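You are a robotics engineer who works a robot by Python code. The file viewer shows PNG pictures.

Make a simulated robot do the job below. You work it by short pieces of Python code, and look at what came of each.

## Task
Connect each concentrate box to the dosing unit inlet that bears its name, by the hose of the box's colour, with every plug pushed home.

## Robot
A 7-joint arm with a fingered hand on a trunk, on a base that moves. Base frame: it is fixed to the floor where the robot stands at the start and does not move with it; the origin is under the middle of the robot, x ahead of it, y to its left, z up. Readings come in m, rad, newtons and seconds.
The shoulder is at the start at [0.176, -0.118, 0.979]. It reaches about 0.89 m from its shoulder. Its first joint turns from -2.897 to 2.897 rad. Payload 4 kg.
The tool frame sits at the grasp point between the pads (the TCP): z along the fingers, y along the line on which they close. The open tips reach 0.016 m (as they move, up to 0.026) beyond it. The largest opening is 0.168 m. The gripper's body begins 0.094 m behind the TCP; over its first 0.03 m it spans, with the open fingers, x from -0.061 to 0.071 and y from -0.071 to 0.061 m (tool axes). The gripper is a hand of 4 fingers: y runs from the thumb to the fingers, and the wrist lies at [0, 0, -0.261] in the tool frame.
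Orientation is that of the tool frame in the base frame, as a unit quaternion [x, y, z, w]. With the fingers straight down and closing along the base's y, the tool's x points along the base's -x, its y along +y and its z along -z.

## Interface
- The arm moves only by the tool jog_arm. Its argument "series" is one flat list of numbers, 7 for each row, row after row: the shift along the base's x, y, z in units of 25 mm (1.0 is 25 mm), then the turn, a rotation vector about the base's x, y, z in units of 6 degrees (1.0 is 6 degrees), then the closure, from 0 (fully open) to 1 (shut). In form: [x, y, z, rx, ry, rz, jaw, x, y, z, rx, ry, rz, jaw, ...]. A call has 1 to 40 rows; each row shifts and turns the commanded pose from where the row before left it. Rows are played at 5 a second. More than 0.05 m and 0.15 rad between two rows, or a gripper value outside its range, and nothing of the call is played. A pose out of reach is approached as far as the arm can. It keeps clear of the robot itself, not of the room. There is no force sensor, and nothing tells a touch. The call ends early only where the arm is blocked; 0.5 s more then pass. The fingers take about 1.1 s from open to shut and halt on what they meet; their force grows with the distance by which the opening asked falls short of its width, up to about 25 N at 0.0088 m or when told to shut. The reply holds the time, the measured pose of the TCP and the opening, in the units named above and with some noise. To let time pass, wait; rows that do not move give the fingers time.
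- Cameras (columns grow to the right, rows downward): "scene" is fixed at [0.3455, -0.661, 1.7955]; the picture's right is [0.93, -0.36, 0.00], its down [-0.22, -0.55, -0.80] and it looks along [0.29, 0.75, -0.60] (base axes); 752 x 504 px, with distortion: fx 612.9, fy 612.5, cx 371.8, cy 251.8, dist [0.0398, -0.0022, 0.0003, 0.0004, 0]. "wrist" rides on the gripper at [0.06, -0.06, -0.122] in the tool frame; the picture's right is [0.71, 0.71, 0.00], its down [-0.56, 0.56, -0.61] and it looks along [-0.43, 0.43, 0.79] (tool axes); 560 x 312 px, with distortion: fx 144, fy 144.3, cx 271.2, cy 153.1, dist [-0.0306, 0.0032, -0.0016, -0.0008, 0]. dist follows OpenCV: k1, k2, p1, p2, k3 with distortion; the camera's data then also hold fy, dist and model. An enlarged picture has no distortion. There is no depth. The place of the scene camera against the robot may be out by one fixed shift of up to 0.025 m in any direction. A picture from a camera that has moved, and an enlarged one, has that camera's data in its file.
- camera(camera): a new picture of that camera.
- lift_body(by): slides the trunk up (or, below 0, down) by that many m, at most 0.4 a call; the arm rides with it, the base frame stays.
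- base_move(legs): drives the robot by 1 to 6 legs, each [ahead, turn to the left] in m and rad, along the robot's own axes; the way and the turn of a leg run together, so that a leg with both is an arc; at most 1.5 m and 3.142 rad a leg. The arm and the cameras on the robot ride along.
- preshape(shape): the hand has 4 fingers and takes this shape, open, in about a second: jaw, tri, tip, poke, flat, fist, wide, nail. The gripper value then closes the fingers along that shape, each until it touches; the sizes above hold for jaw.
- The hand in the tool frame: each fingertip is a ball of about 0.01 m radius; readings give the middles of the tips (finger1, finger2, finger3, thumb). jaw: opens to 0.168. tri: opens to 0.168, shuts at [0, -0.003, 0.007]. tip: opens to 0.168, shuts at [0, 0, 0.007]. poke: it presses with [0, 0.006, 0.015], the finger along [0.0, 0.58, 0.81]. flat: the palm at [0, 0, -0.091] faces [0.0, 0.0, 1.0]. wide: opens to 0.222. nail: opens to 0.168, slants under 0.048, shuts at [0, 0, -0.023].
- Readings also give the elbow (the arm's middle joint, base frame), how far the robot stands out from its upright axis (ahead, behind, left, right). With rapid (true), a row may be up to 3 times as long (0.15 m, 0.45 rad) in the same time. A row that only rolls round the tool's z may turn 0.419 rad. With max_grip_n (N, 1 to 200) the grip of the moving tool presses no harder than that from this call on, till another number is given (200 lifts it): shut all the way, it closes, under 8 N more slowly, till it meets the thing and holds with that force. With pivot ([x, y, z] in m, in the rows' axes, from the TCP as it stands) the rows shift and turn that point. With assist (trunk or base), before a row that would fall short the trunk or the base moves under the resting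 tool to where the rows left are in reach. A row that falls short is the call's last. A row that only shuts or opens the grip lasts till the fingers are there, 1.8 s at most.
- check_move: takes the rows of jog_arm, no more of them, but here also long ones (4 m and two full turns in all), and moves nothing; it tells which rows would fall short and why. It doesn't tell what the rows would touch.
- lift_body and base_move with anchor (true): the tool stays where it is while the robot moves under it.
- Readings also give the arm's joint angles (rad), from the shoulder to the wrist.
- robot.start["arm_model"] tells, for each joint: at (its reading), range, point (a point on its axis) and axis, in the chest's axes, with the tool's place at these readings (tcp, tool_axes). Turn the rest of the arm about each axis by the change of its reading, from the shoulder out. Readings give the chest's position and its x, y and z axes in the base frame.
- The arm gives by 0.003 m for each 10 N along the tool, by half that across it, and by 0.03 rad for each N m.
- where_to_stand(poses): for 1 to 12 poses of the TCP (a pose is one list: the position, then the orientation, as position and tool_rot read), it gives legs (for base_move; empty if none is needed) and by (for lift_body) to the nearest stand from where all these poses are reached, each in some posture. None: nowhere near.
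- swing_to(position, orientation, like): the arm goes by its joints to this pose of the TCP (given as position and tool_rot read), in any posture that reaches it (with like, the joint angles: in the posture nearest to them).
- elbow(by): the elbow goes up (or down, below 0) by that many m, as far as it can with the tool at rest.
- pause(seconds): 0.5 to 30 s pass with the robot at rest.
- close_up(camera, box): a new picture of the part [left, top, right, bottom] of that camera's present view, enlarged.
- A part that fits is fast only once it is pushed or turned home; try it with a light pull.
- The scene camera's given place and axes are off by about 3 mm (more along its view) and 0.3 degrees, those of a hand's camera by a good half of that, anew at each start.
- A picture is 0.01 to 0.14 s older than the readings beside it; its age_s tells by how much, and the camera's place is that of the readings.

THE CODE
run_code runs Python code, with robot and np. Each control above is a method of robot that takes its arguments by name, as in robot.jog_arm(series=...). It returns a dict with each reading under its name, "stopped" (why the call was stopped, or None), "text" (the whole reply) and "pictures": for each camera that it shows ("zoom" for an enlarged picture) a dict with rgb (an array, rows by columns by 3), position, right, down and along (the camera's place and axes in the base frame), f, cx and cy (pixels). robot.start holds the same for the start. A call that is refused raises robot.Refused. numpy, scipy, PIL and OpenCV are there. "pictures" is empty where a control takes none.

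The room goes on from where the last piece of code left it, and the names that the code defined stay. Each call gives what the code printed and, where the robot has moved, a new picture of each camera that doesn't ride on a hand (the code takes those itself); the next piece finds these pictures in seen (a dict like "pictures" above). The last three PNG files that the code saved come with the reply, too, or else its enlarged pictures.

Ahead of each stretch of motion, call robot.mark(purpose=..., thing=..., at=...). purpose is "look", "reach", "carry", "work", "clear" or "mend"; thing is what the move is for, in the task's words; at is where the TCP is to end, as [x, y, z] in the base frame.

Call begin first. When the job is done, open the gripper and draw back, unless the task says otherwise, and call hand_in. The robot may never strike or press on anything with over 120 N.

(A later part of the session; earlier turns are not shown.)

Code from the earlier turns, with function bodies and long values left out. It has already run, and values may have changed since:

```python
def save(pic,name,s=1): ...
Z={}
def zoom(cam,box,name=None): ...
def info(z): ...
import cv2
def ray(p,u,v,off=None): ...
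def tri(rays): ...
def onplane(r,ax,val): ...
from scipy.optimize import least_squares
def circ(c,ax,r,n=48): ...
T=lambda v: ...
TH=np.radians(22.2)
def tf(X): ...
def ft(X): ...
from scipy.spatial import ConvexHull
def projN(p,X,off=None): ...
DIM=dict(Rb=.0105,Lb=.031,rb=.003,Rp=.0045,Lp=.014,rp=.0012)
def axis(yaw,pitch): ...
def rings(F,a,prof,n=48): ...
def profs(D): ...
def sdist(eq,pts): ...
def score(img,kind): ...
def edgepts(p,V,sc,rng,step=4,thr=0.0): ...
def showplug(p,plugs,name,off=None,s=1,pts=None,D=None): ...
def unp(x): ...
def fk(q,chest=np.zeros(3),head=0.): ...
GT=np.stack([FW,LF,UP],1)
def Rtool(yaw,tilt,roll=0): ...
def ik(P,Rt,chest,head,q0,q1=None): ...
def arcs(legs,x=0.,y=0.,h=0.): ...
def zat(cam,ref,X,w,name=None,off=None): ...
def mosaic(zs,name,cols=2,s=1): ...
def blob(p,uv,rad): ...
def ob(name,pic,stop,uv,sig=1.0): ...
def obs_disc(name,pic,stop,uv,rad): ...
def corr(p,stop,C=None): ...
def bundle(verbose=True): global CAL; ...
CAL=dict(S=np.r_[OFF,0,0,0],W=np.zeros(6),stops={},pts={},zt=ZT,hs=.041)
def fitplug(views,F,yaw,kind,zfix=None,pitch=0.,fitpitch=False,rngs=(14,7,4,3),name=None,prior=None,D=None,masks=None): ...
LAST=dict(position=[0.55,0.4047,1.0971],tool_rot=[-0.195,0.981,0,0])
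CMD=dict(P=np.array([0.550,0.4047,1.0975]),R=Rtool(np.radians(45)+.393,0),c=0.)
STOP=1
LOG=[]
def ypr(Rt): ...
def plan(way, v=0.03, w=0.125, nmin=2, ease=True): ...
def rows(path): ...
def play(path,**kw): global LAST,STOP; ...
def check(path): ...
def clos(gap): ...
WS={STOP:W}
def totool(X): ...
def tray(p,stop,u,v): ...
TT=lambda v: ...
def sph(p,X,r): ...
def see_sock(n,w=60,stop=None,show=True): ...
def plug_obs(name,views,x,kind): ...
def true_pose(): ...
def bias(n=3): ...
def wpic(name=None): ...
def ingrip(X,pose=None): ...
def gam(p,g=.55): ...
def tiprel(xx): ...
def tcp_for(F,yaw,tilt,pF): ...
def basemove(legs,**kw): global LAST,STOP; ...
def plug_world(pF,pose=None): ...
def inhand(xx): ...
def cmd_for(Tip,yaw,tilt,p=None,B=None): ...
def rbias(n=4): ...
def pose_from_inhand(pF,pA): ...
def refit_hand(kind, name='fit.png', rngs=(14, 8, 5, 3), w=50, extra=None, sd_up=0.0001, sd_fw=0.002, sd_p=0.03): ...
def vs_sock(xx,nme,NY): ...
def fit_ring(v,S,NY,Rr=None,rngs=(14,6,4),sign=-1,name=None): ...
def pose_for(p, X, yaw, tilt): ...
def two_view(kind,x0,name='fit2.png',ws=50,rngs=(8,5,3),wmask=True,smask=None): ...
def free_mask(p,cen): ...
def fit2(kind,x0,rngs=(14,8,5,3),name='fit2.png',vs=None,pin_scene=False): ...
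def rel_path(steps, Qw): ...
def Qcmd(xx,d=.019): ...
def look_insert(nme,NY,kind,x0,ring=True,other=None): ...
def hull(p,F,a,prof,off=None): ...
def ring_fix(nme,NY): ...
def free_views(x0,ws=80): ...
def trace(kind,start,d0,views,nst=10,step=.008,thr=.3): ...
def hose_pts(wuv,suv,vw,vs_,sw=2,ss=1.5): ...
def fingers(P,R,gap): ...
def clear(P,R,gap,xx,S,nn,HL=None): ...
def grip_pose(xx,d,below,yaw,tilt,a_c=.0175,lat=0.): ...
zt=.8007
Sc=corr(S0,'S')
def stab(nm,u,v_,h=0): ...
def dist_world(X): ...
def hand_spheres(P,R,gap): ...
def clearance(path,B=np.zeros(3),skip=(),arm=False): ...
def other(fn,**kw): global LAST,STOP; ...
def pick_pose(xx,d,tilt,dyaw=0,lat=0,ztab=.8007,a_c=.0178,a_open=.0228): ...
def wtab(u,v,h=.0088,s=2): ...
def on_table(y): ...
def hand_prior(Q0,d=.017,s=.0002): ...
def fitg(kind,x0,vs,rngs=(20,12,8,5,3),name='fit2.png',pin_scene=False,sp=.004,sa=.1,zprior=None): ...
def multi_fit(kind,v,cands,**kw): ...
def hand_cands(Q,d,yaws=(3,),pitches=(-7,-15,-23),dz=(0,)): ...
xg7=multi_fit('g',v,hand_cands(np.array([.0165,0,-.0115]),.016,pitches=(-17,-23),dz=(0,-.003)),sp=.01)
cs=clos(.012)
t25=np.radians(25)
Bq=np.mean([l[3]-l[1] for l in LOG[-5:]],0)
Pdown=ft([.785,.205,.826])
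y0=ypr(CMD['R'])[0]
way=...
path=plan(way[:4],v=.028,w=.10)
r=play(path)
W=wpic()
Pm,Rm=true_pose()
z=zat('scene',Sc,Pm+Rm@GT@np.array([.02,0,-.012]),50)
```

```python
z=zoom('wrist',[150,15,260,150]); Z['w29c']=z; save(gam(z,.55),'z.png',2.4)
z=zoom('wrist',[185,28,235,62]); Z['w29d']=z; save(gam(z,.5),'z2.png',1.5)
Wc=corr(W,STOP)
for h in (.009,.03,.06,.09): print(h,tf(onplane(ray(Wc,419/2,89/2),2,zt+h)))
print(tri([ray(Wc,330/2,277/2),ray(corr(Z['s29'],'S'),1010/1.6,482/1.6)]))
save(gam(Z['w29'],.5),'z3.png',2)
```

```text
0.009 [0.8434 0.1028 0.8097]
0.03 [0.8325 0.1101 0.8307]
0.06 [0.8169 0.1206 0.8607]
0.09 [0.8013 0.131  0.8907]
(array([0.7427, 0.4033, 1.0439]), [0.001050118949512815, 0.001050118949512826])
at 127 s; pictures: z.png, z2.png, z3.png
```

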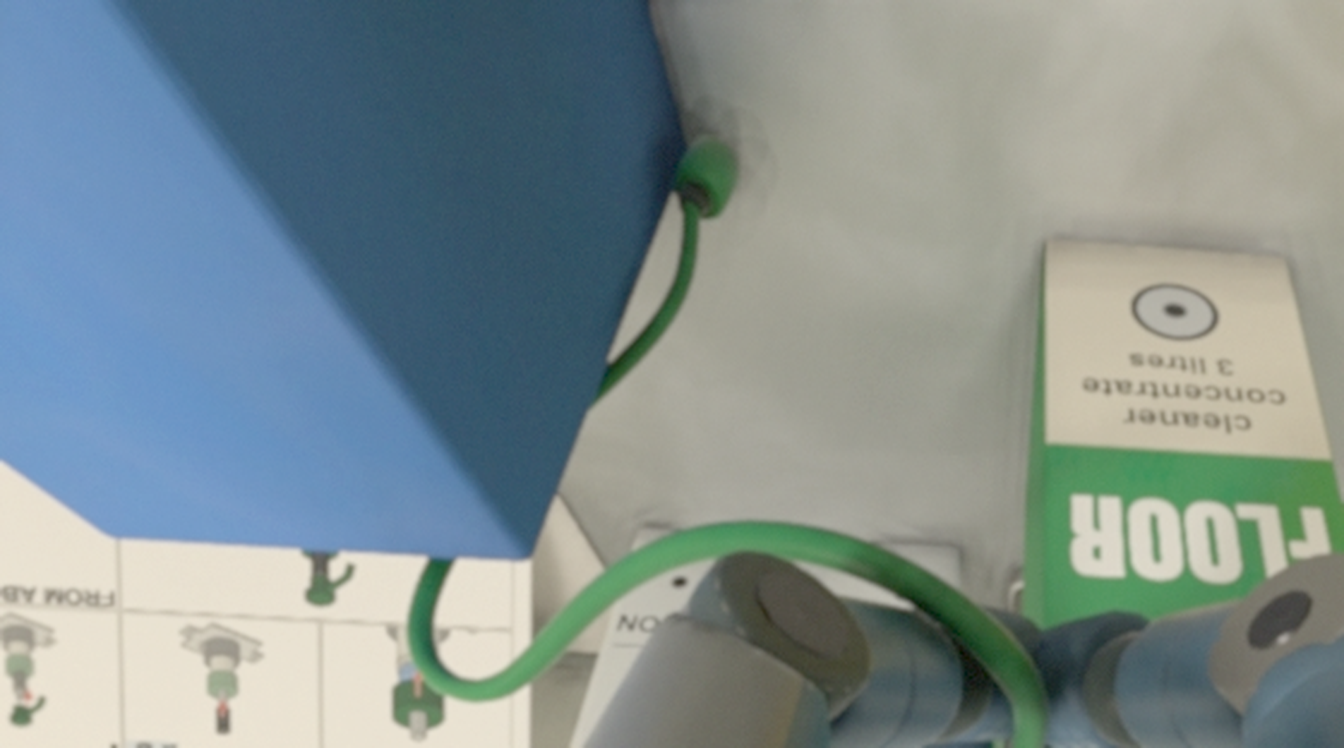

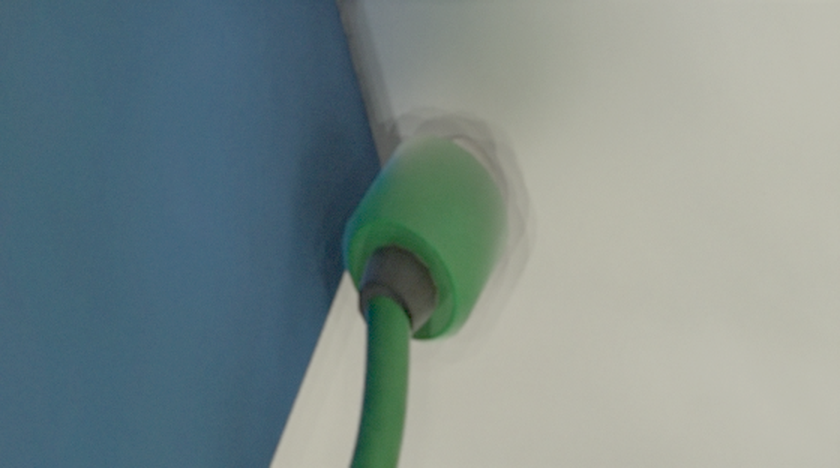

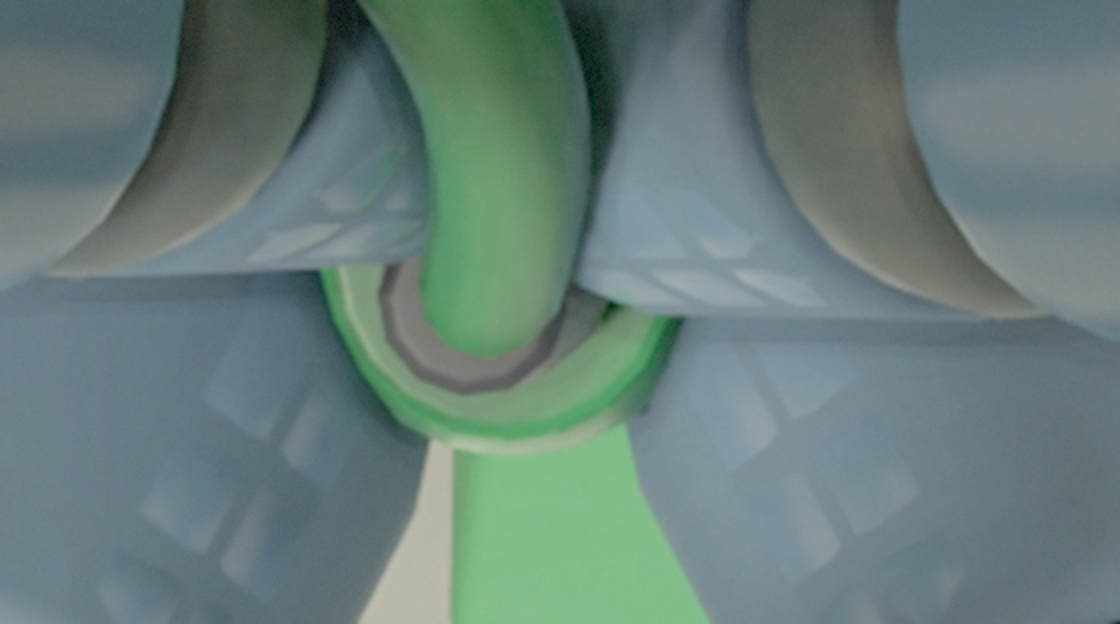

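```python
import inspect
from PIL import Image
rs=robot.camera(camera='scene'); S29=rs['pictures']['scene']
Image.fromarray(cv2.resize(np.asarray(S29['rgb']).astype(np.uint8),None,fx=2,fy=2,interpolation=cv2.INTER_CUBIC)).save('scene_now.png')
Image.fromarray(cv2.resize(np.asarray(WS[STOP]['rgb']).astype(np.uint8),None,fx=2.5,fy=2.5,interpolation=cv2.INTER_CUBIC)).save('wrist_now.png')
Image.fromarray(np.asarray(Z['s29']['rgb']).astype(np.uint8)).save('s29.png')
```

```text
at 127 s; pictures: scene_now.png, wrist_now.png, s29.png
```

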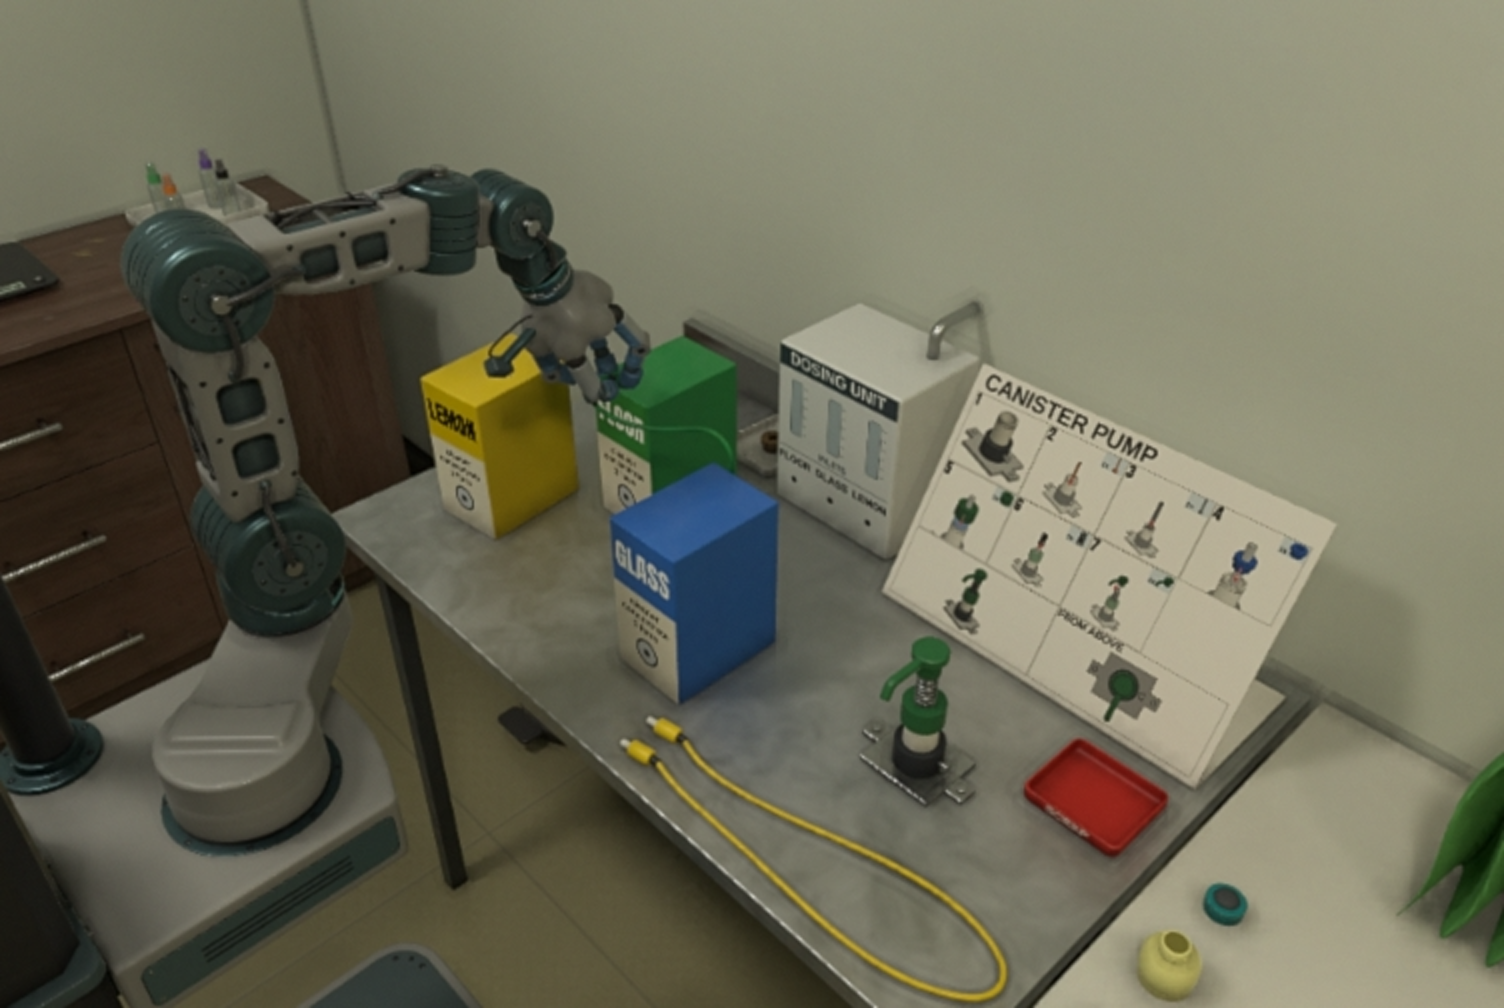

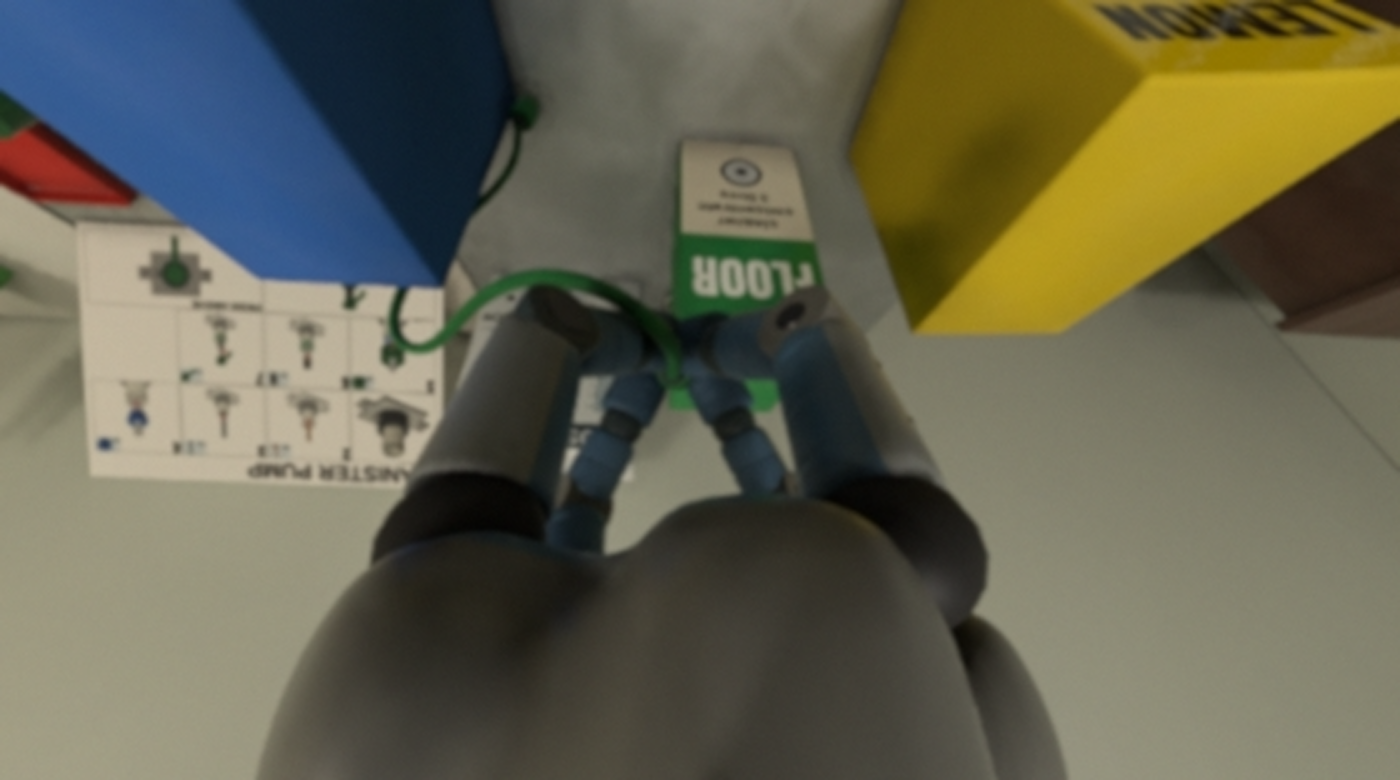

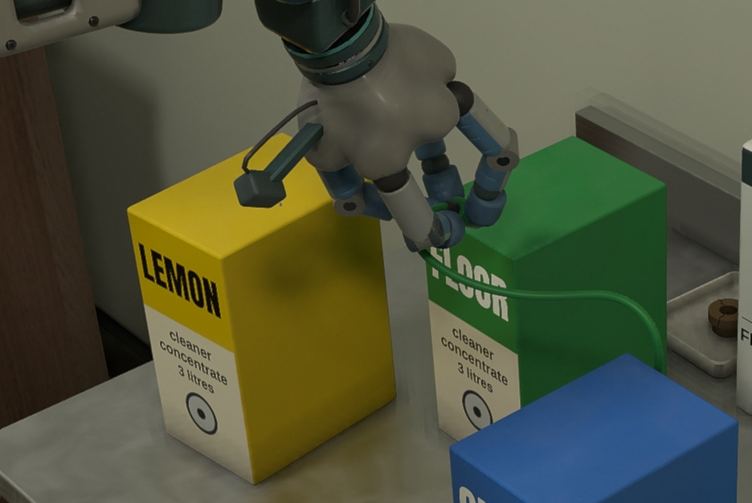

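```python
P,R=true_pose()
Sc=corr(S29,'S')
zs=zat('scene',Sc,P,70,'s29c'); zw=zat('wrist',corr(WS[STOP],STOP),P,90,'w29e')
save(gam(zs),'a.png',1.5); save(gam(zw),'b.png',2)
print(P,tf(P),np.degrees(ypr(R)))
print(LAST['text'])
```

```text
[0.6525 0.5145 1.0696] [0.7985 0.2298 1.0696] [26.8599 25.5867 -0.1372]
time_s: 127.4
position: [0.6525, 0.5145, 1.0696]
tool_rot: [0.154, 0.963, 0.129, 0.18]
finger_gap: 0.0187
shape: jaw
fingertips: [[0.007, -0.0002, 0.001], [0.0006, 0.0185, 0.0057], [-0.021, 0.0004, 0.0058], [0.0005, -0.0084, 0.0018]]
joint angles: [-0.817, 0.922, -0.124, 1.885, -0.133, 0.937, -0.846]
elbow: [0.2808, 0.3701, 1.3239]
joints allow a turn about the tool's z of: [3.84, -2.094]
trunk travel left (down, up): [-0.542, 0.048]
robot x, y, heading: [0.1621, 0.1918, 0.39]
stands out: [0.617, 0.263, 0.267, 0.267]
chest position: [0.1626, 0.1939, 1.0589]
chest axes: [[0.9247, 0.3806, 0.0001], [-0.3806, 0.9247, -0.0003], [-0.0002, 0.0002, 1.0]]
at 127 s; pictures: w29e.png, a.png, b.png
```

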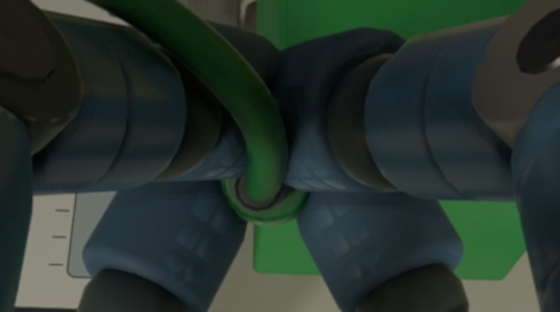

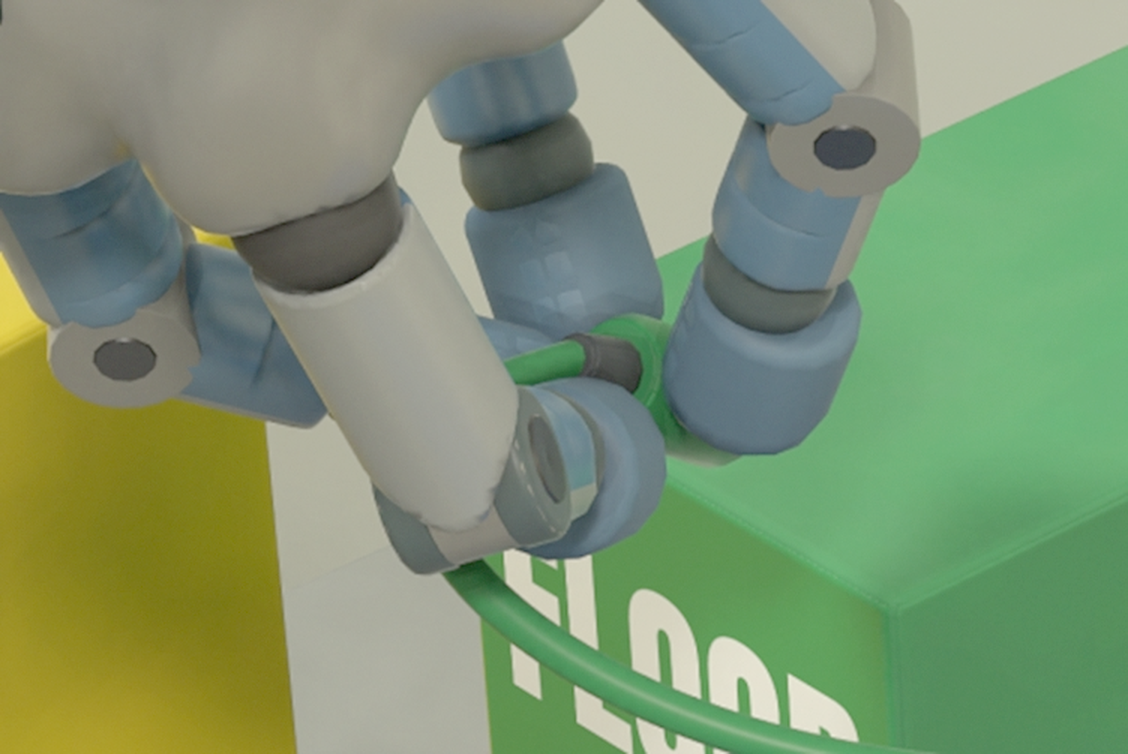

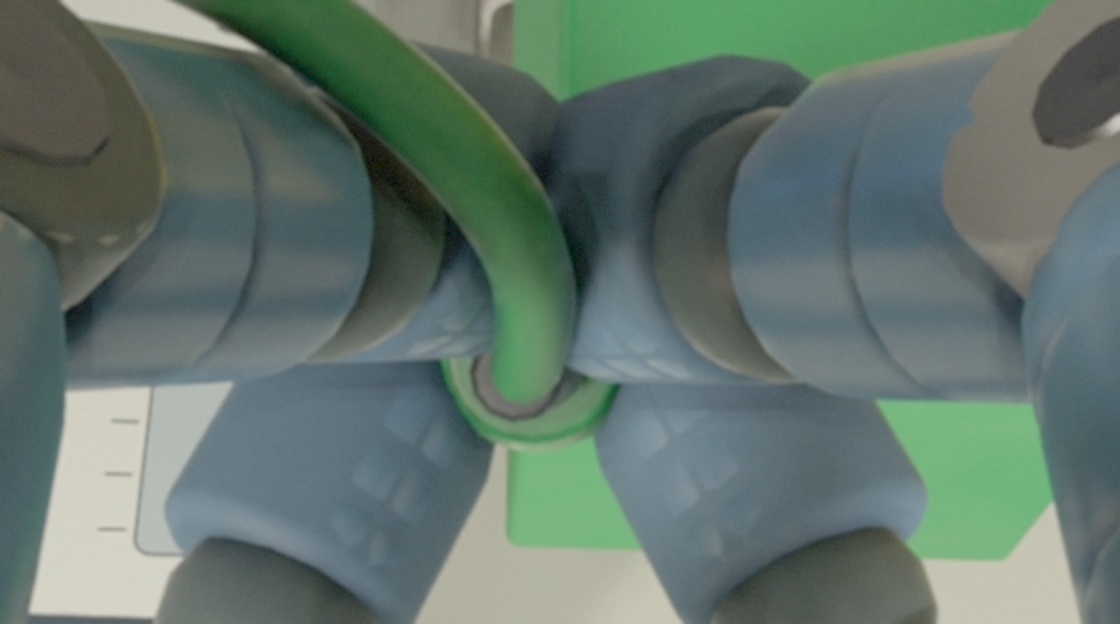

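```python
mosaic([gam(Z[k]) for k in ['wg2','wg3','w28','w3q','w1y','w4q']],'a.png',3)
mosaic([gam(Z[k]) for k in ['yp','yp2','s29b','sg3']],'b.png',2)
```

```text
at 127 s; pictures: a.png, b.png
```

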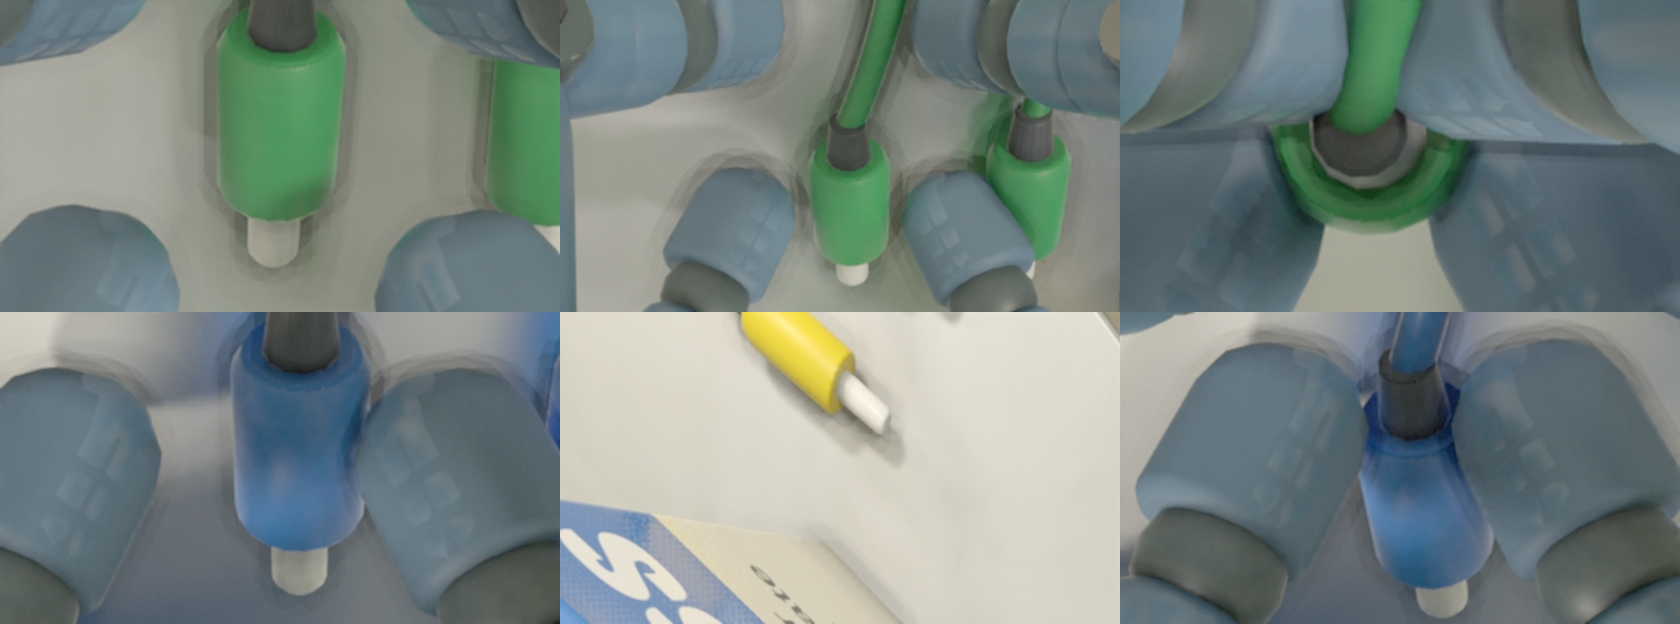

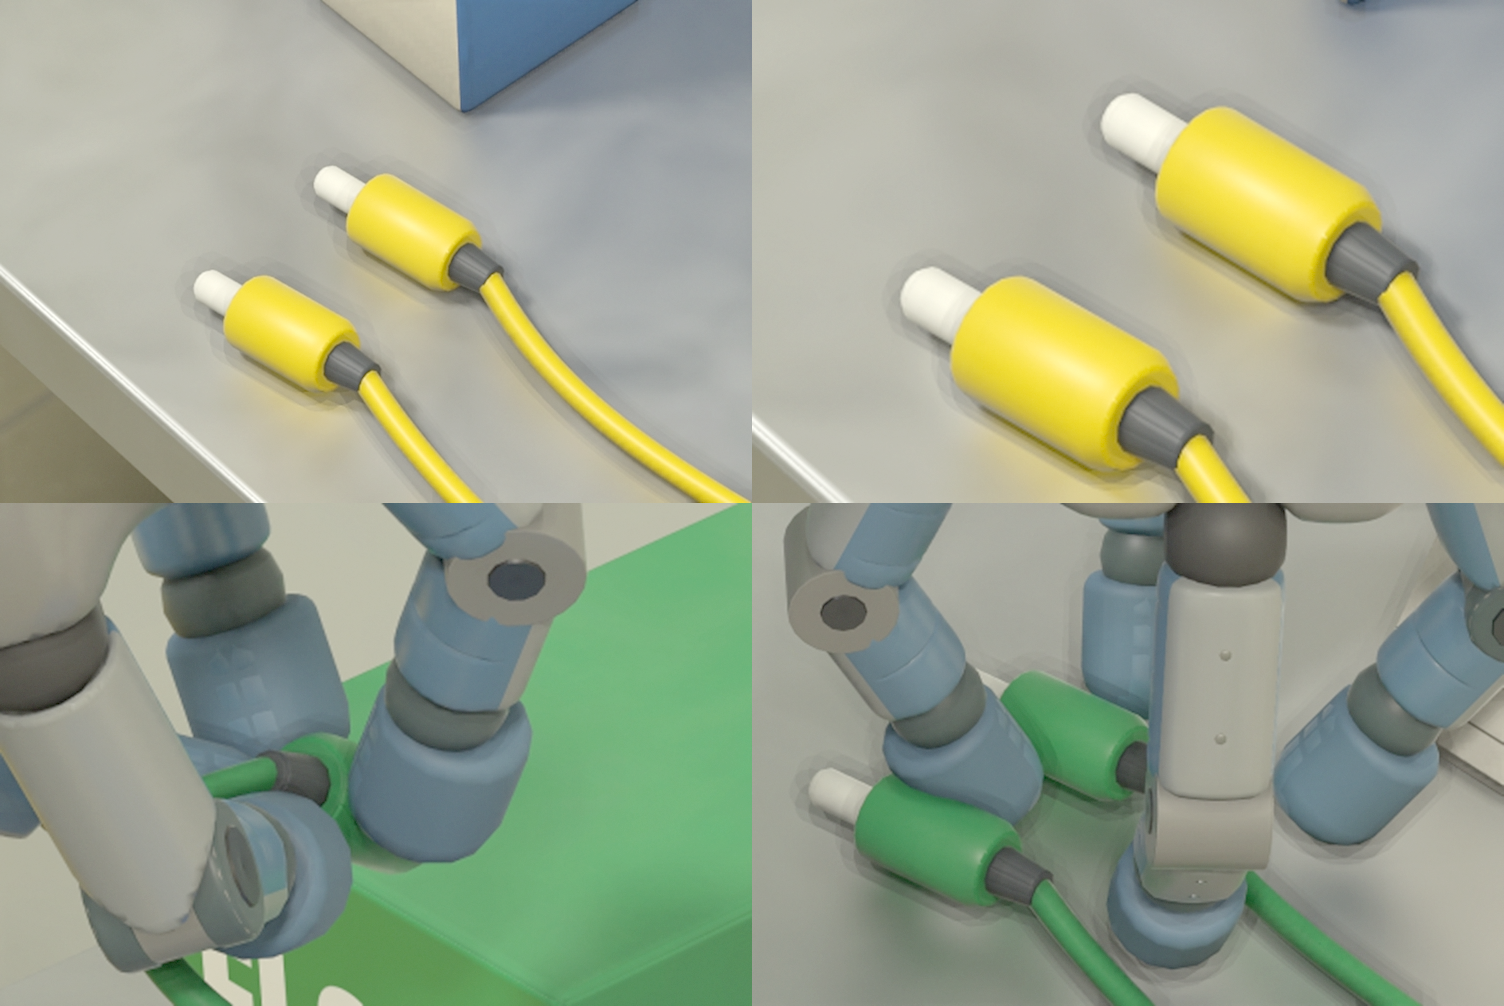

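```python
Wc=corr(WS[STOP],STOP)
# barrel rear centre about (265,185) in zw
o,d=ray(corr(zw,STOP),265,182); Xr=o+d*.15
zw2=zat('wrist',Wc,Xr,34); zs2=zat('scene',Sc,Xr+[.005,0,-.002],30)
def grid(z,s,name,step=20):
    im=np.ascontiguousarray(cv2.resize(gam(z)['rgb'],None,fx=s,fy=s,interpolation=cv2.INTER_CUBIC))
    Image.fromarray(im).save(name)
grid(zw2,2,'a.png'); grid(zs2,1.5,'b.png'); print(zw2['f'],zs2['f'])
```

```text
2041.8 9791.7
at 127 s; pictures: a.png, b.png
```

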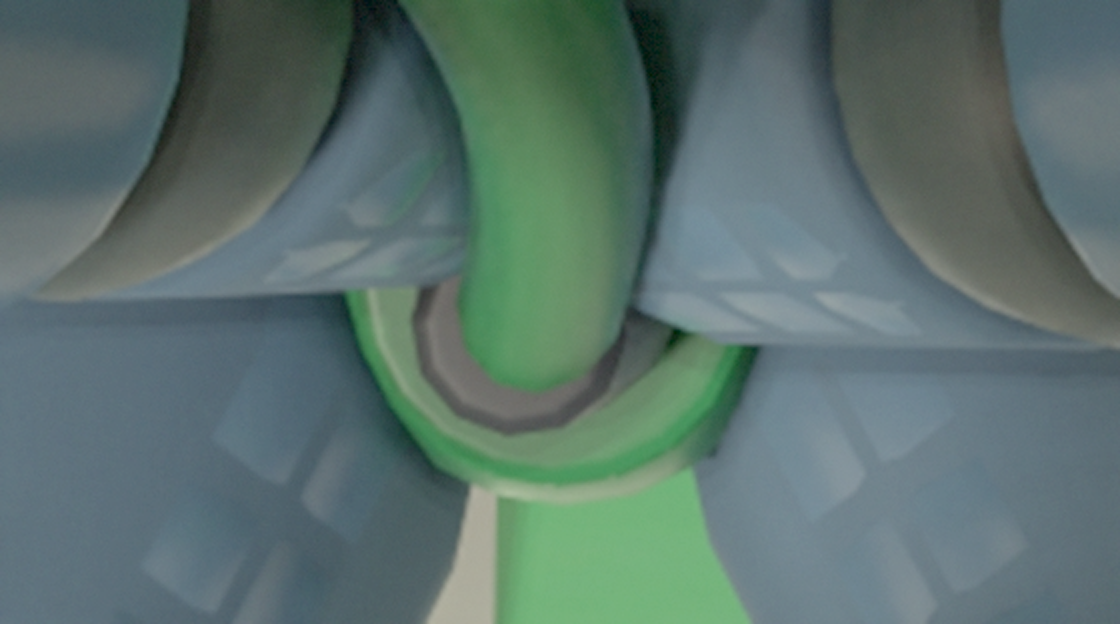

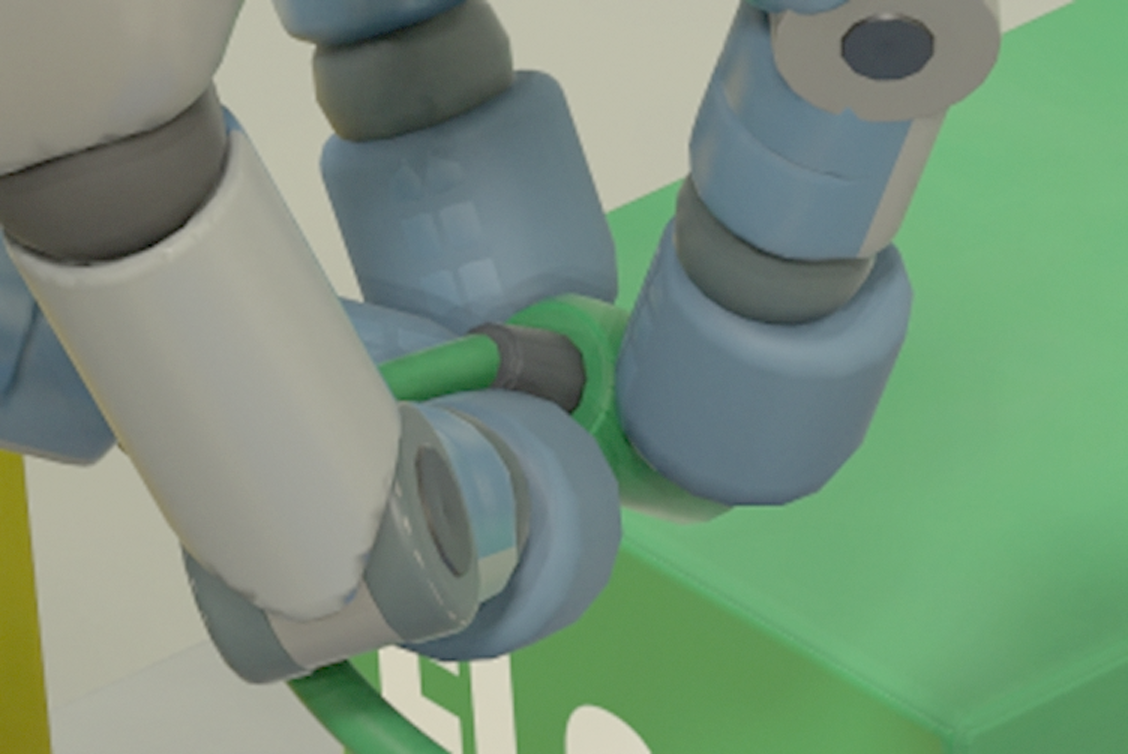

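```python
def ringpts(F,a,s,r,n=120):
    e1=np.cross(a,[0,0,1.]); e1/=np.linalg.norm(e1); e2=np.cross(a,e1); t=np.linspace(0,2*np.pi,n,endpoint=False)
    return F+s*a+r*(np.outer(np.cos(t),e1)+np.outer(np.sin(t),e2))
def ringres(v,F,a,s,r,pts,off=None):
    return sdist(ConvexHull(projN(v,ringpts(F,a,s,r),off)).equations,pts)
U=lambda L,s:(np.array(L,float)+.5)/s-.5
vw=corr(zw2,STOP); vs_=corr(zs2,'S')
W_=dict(rel=U([(415,300),(413,330),(420,370),(455,415),(510,435),(560,428),(600,400),(622,350)],2),
 flat=U([(368,292),(378,345),(410,400),(470,450),(550,465),(620,452),(680,410),(722,350)],2),
 sil=U([(440,470),(500,497),(560,503),(630,493),(690,468),(715,452)],2),
 base=U([(672,345),(650,372),(620,395)],2))
S_=dict(sil=U([(560,294),(595,298),(625,310),(625,500),(660,513),(690,520),(712,519),(728,510)],1.5),
 base=U([(560,335),(580,355),(585,380),(575,408)],1.5), rel=U([(475,328),(497,345),(502,365),(497,388)],1.5),
 face=U([(545,302),(580,312),(605,345),(613,385),(605,415),(590,432)],1.5))
pr=profs(DIM)
def res(y,useS=1,useW=1):
    F=y[:3]; a=axis(y[3],y[4]); off=y[5:8]; Lb=DIM['Lb']
    r=[useW*ringres(vw,F,a,-Lb-.010,y[8],W_['rel'])/1.5,useW*ringres(vw,F,a,-Lb,y[9],W_['flat'])/2,useW*sdist(hull(vw,F,a,pr[0])[1],W_['sil'])/1.5,useW*ringres(vw,F,a,-Lb,y[10],W_['base'])/3,
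       useS*sdist(hull(vs_,F,a,pr[0],off)[1],S_['sil'])/1.5,useS*ringres(vs_,F,a,-Lb,y[10],S_['base'],off)/2,useS*ringres(vs_,F,a,-Lb-.010,y[8],S_['rel'],off)/2.5,useS*ringres(vs_,F,a,-Lb+.0006,.0081,S_['face'],off)/3,
       off/.0015,[(y[8]-.0037)/.0002,(y[9]-.0068)/.0004,(y[10]-.005)/.0002]]
    return np.concatenate(r)
A0=axis(0,np.radians(-58)); x0=pose_from_inhand(np.array([.008,0,.003])+.0278*A0,A0)
y=least_squares(res,np.r_[x0,0,0,0,.0037,.0068,.005],x_scale=[.001]*3+[.05]*2+[.001]*3+[.0003]*3)
print(y.x,np.abs(y.fun).max(),y.fun.round(1)); cov=np.linalg.inv(y.jac.T@y.jac); print(np.sqrt(np.diag(cov)))
xh=y.x[:5]; pF,pA=inhand(xh); tiprel(xh); print(np.degrees(xh[3:]))
a=axis(*xh[3:]); F=xh[:3]
def show(v,s,off=None):
    im=np.ascontiguousarray(cv2.resize(gam(v)['rgb'],None,fx=s,fy=s,interpolation=cv2.INTER_CUBIC))
    Ls=[hull(v,F,a,q,off)[0] for q in pr]+[projN(v,ringpts(F,a,s_,r_),off) for s_,r_ in [(-.0378,y.x[8]),(-.0278,y.x[9]),(-.0278,y.x[10])]]
    for L in Ls: cv2.polylines(im,[np.round(((L+.5)*s-.5)*16).astype(np.int32)],True,(255,0,0),1,cv2.LINE_AA,4)
    return im
Image.fromarray(show(vw,2)).save('a.png'); Image.fromarray(show(vs_,1.5,y.x[5:8])).save('b.png')
```

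```text
[ 0.676   0.5261  1.0547  0.5716 -0.6374 -0.0014  0.0012  0.0003  0.0037
  0.0067  0.005 ] 3.131219871836413 [ 0.5  0.1  0.8  1.   0.5  0.2 -0.  -1.1 -0.4 -0.1 -0.1  0.6 -0.3 -0.1
 -0.3  0.7 -1.6 -0.8 -1.1 -0.5  1.1  2.1  0.4 -0.3 -0.7  0.2  2.   1.2
 -1.9 -1.   0.4  2.1  1.9 -0.6  0.3  0.8  0.4 -1.1 -3.1 -2.3 -0.7 -0.9
 -1.1 -0.9  0.   0.1 -0.9 -1.   0.8  0.2  0.1 -0.1 -0. ]
[0.0011 0.0006 0.0006 0.0076 0.0059 0.001  0.0013 0.0008 0.0001 0.0001
 0.0001]
in hand: F [ 0.0172 -0.0002 -0.0248] yaw 10.3 pitch -61.9
  tip along -0.0309 lat 0.0082 up -0.0082
  tip along -0.0178 lat 0.0150 up 0.0058
  tip along -0.0189 lat -0.0132 up 0.0062
  tip along -0.0316 lat -0.0021 up -0.0102
[ 32.7521 -36.5185]
at 127 s; pictures: a.png, b.png
```

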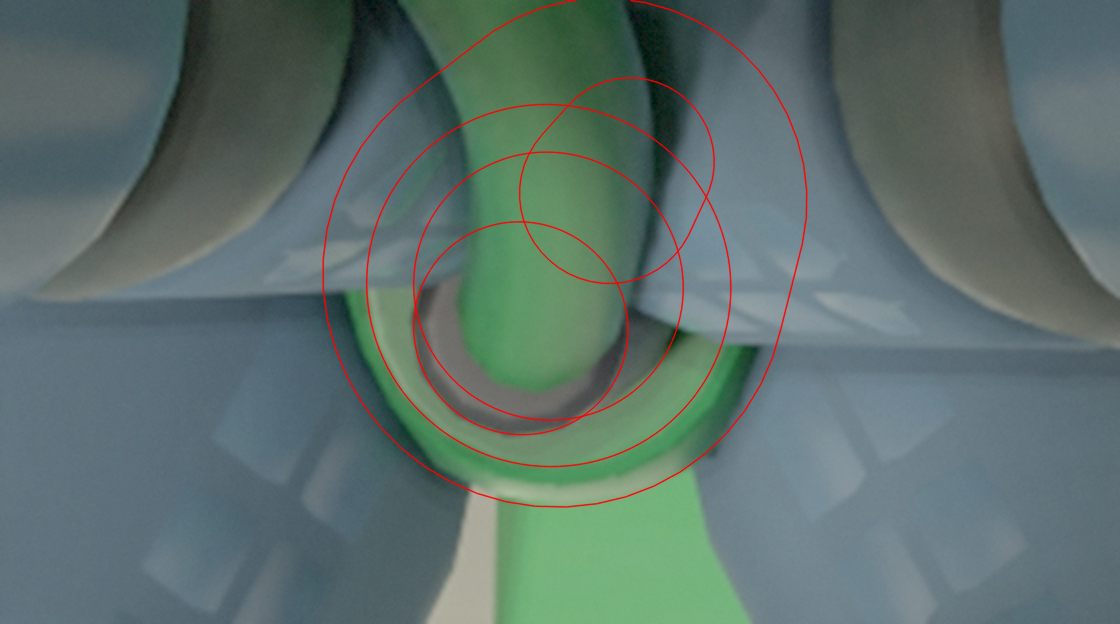

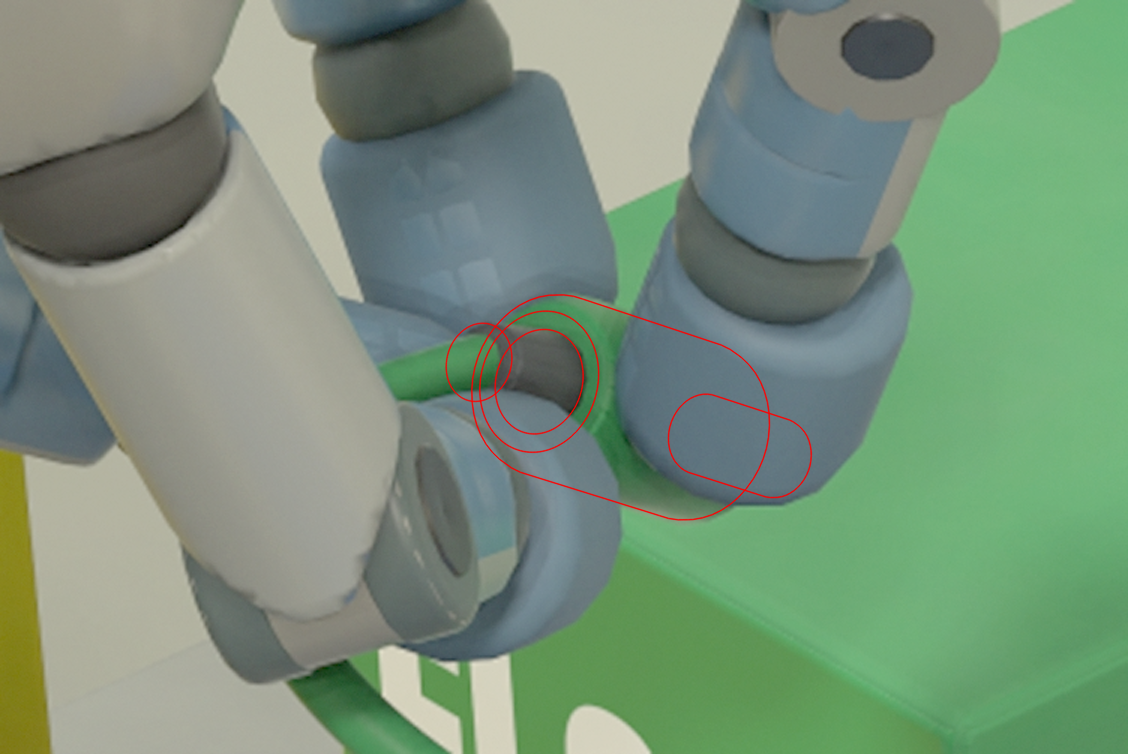

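```python
pF0,pA0=pF.copy(),pA.copy(); pT=pF+DIM['Lp']*pA; print(pT)
NF=np.radians(23.5); SF=CAL['pts']['Fbox']; nF=axis(NF,0)
def yaw_for(NY,tilt,pA):
    d=Rtool(0,tilt)@GT@pA; return NY-np.arctan2(d[1],d[0]), np.degrees(np.arcsin(d[2]))
t=np.radians(59); yw,pp=yaw_for(NF,t,pA); print(np.degrees(yw),pp)
Bq=np.array([-.0012,-.0015,0])
PA=cmd_for(SF-.03*nF+[0,0,.06],yw,t,B=Bq); PB=cmd_for(SF-.01*nF,yw,t,B=Bq); PC=cmd_for(SF+.014*nF,yw,t,B=Bq)
print(tf(PA),tf(PB),tf(PC))
c=CMD['c']
path=plan([(ft([.76,.29,1.10]),yw,np.radians(42),c),(PA,yw,t,c),(PB,yw,t,c),(PC,yw,t,c)],v=.03,w=.12)
check(path); clearance(path,Bq,arm=True)
print(robot.start['arm_model'])
```

```text
[ 0.0237  0.001  -0.0371]
18.63844626317538 -3.233459159330964
[0.7851 0.2894 0.9038] [0.8051 0.2898 0.8438] [0.8291 0.2904 0.8438]
15 rows: every row is in reach
fingertips at the last pose, as now bent (base frame): [[0.653, 0.585, 0.839], [0.664, 0.597, 0.852], [0.673, 0.571, 0.854], [0.657, 0.574, 0.837]]
clear mm: {'green': (5, 'tip', 14), 'yellow': (29, 'mid', 6), 'table': (13, 'mid', 13)} [-1.24  1.06  0.63  2.34  0.32 -0.81 -0.42]
{'at': [0.79395, -1.31668, -0.21206, 1.78268, -0.67352, 1.5708, -0.37455], 'range': [[-2.86234, 2.86234], [-2.35619, 2.35619], [-1.46608, 2.05949], [0.03491, 2.56563], [-1.46608, 1.46608], [-2.00713, 2.00713], [-3.00197, 3.00197]], 'point': [[0.06, 0.0, -0.1597], [0.1764, -0.1184, -0.0797], [0.1764, -0.1184, 0.0001], [0.159, -0.1284, 0.264], [0.3423, -0.0228, 0.3], [0.3697, 0.0469, 0.3], [0.3697, 0.0469, 0.23]], 'axis': [[0.0, 0.0, -1.0], [0.0, 0.0, -1.0], [-0.4992, 0.8665, 0.0], [-0.4992, 0.8665, 0.0], [0.0001, 0.0001, -1.0], [-0.9306, 0.3659, -0.0001], [0.0001, 0.0, -1.0]], 'slides': [False, False, False, False, False, False, False], 'tcp': [0.3697, 0.0469, 0.0392], 'tool_axes':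 [[-1.0, 0.0002, -0.0001], [0.0002, 1.0, 0.0], [0.0001, 0.0, -1.0]]}
at 127 s; pictures: scene
```

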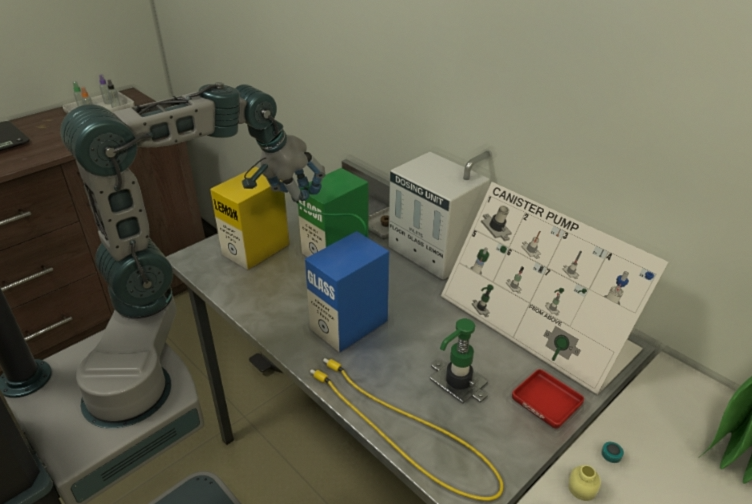

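```python
robot.mark(purpose='carry',thing='green hose plug to the FLOOR box',at=[float(v) for v in PB])
path=plan([(ft([.745,.305,1.10]),yw+np.radians(2),np.radians(42),c)],v=.018,w=.07)
clearance(path,Bq,arm=True)
r=play(path,max_grip_n=25)
robot.pause(seconds=.5)
W=wpic('a.png')
S=robot.camera(camera='scene')['pictures']['scene']; Sc=corr(S,'S')
z=zat('scene',Sc,ft([.76,.24,.98]),220); save(z,'b.png',1.5)
```

```text
clear mm: {} [-1.18  0.94 -0.37  2.15  0.22  0.64 -0.72]
stop 30 t 129.3 stopped None pos [0.5724 0.5628 1.0998] err mm [-2.1 -1.1 -0.2] rot err [-0.0021 -0.0028 -0.0035] gap 0.018
  q [-1.173, 0.929, -0.375, 2.149, 0.236, 0.639, -0.723] chest [0.1629, 0.1939, 1.0589] tips [[0.0055, 0.0004, 0.0007], [0.0006, 0.0185, 0.0057], [-0.0214, 0.0004, 0.0068], [0.0005, -0.0084, 0.0018]]
at 131 s; pictures: scene, a.png, b.png
```

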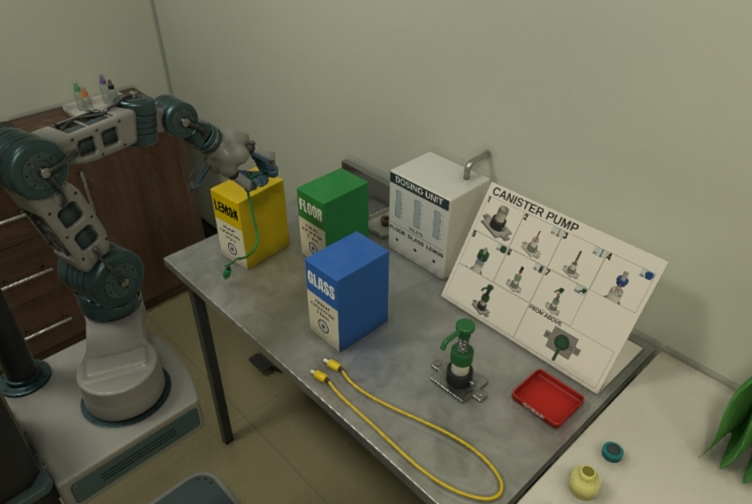

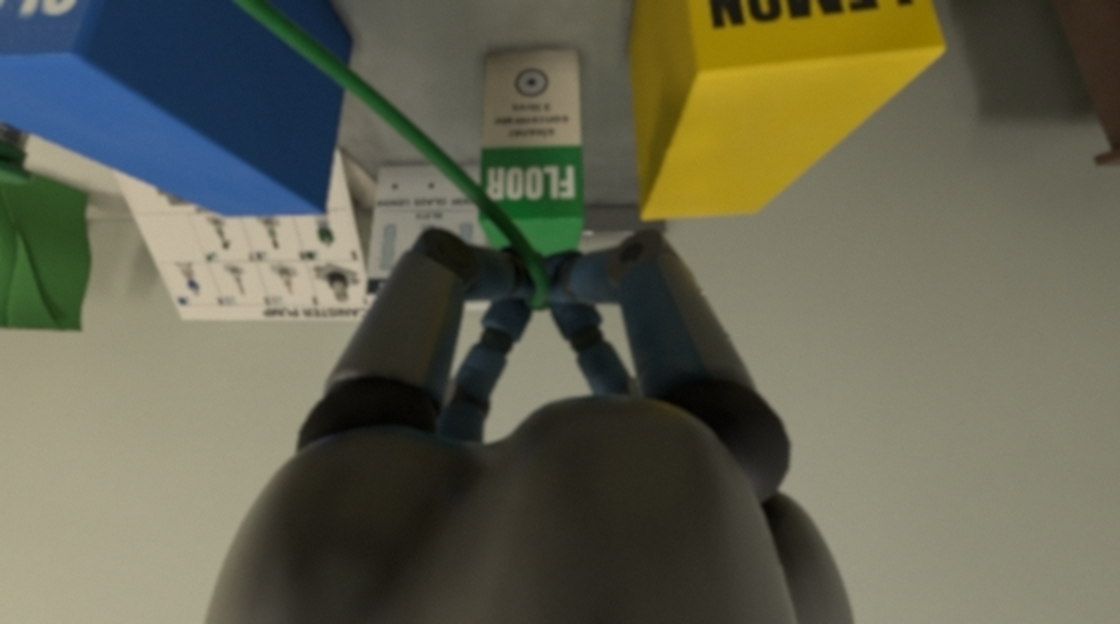

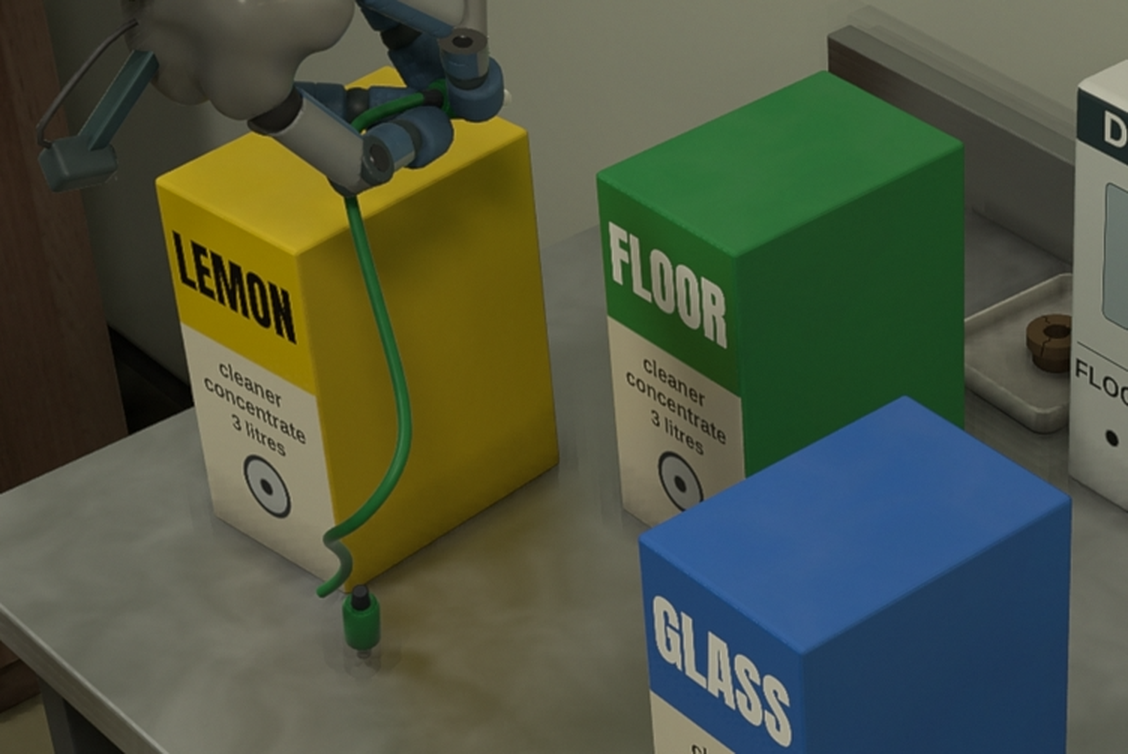

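```python
zz=[]
for i in range(4):
    z=zoom('scene',[190,215,310,295]); zz.append(gam(z)); print(z.get('age_s'))
mosaic(zz,'a.png',2)
print(robot.camera(camera='scene')['text'][:200])
```

```text
0.064
0.087
0.12
0.087
taken
at 137 s; pictures: a.png
```

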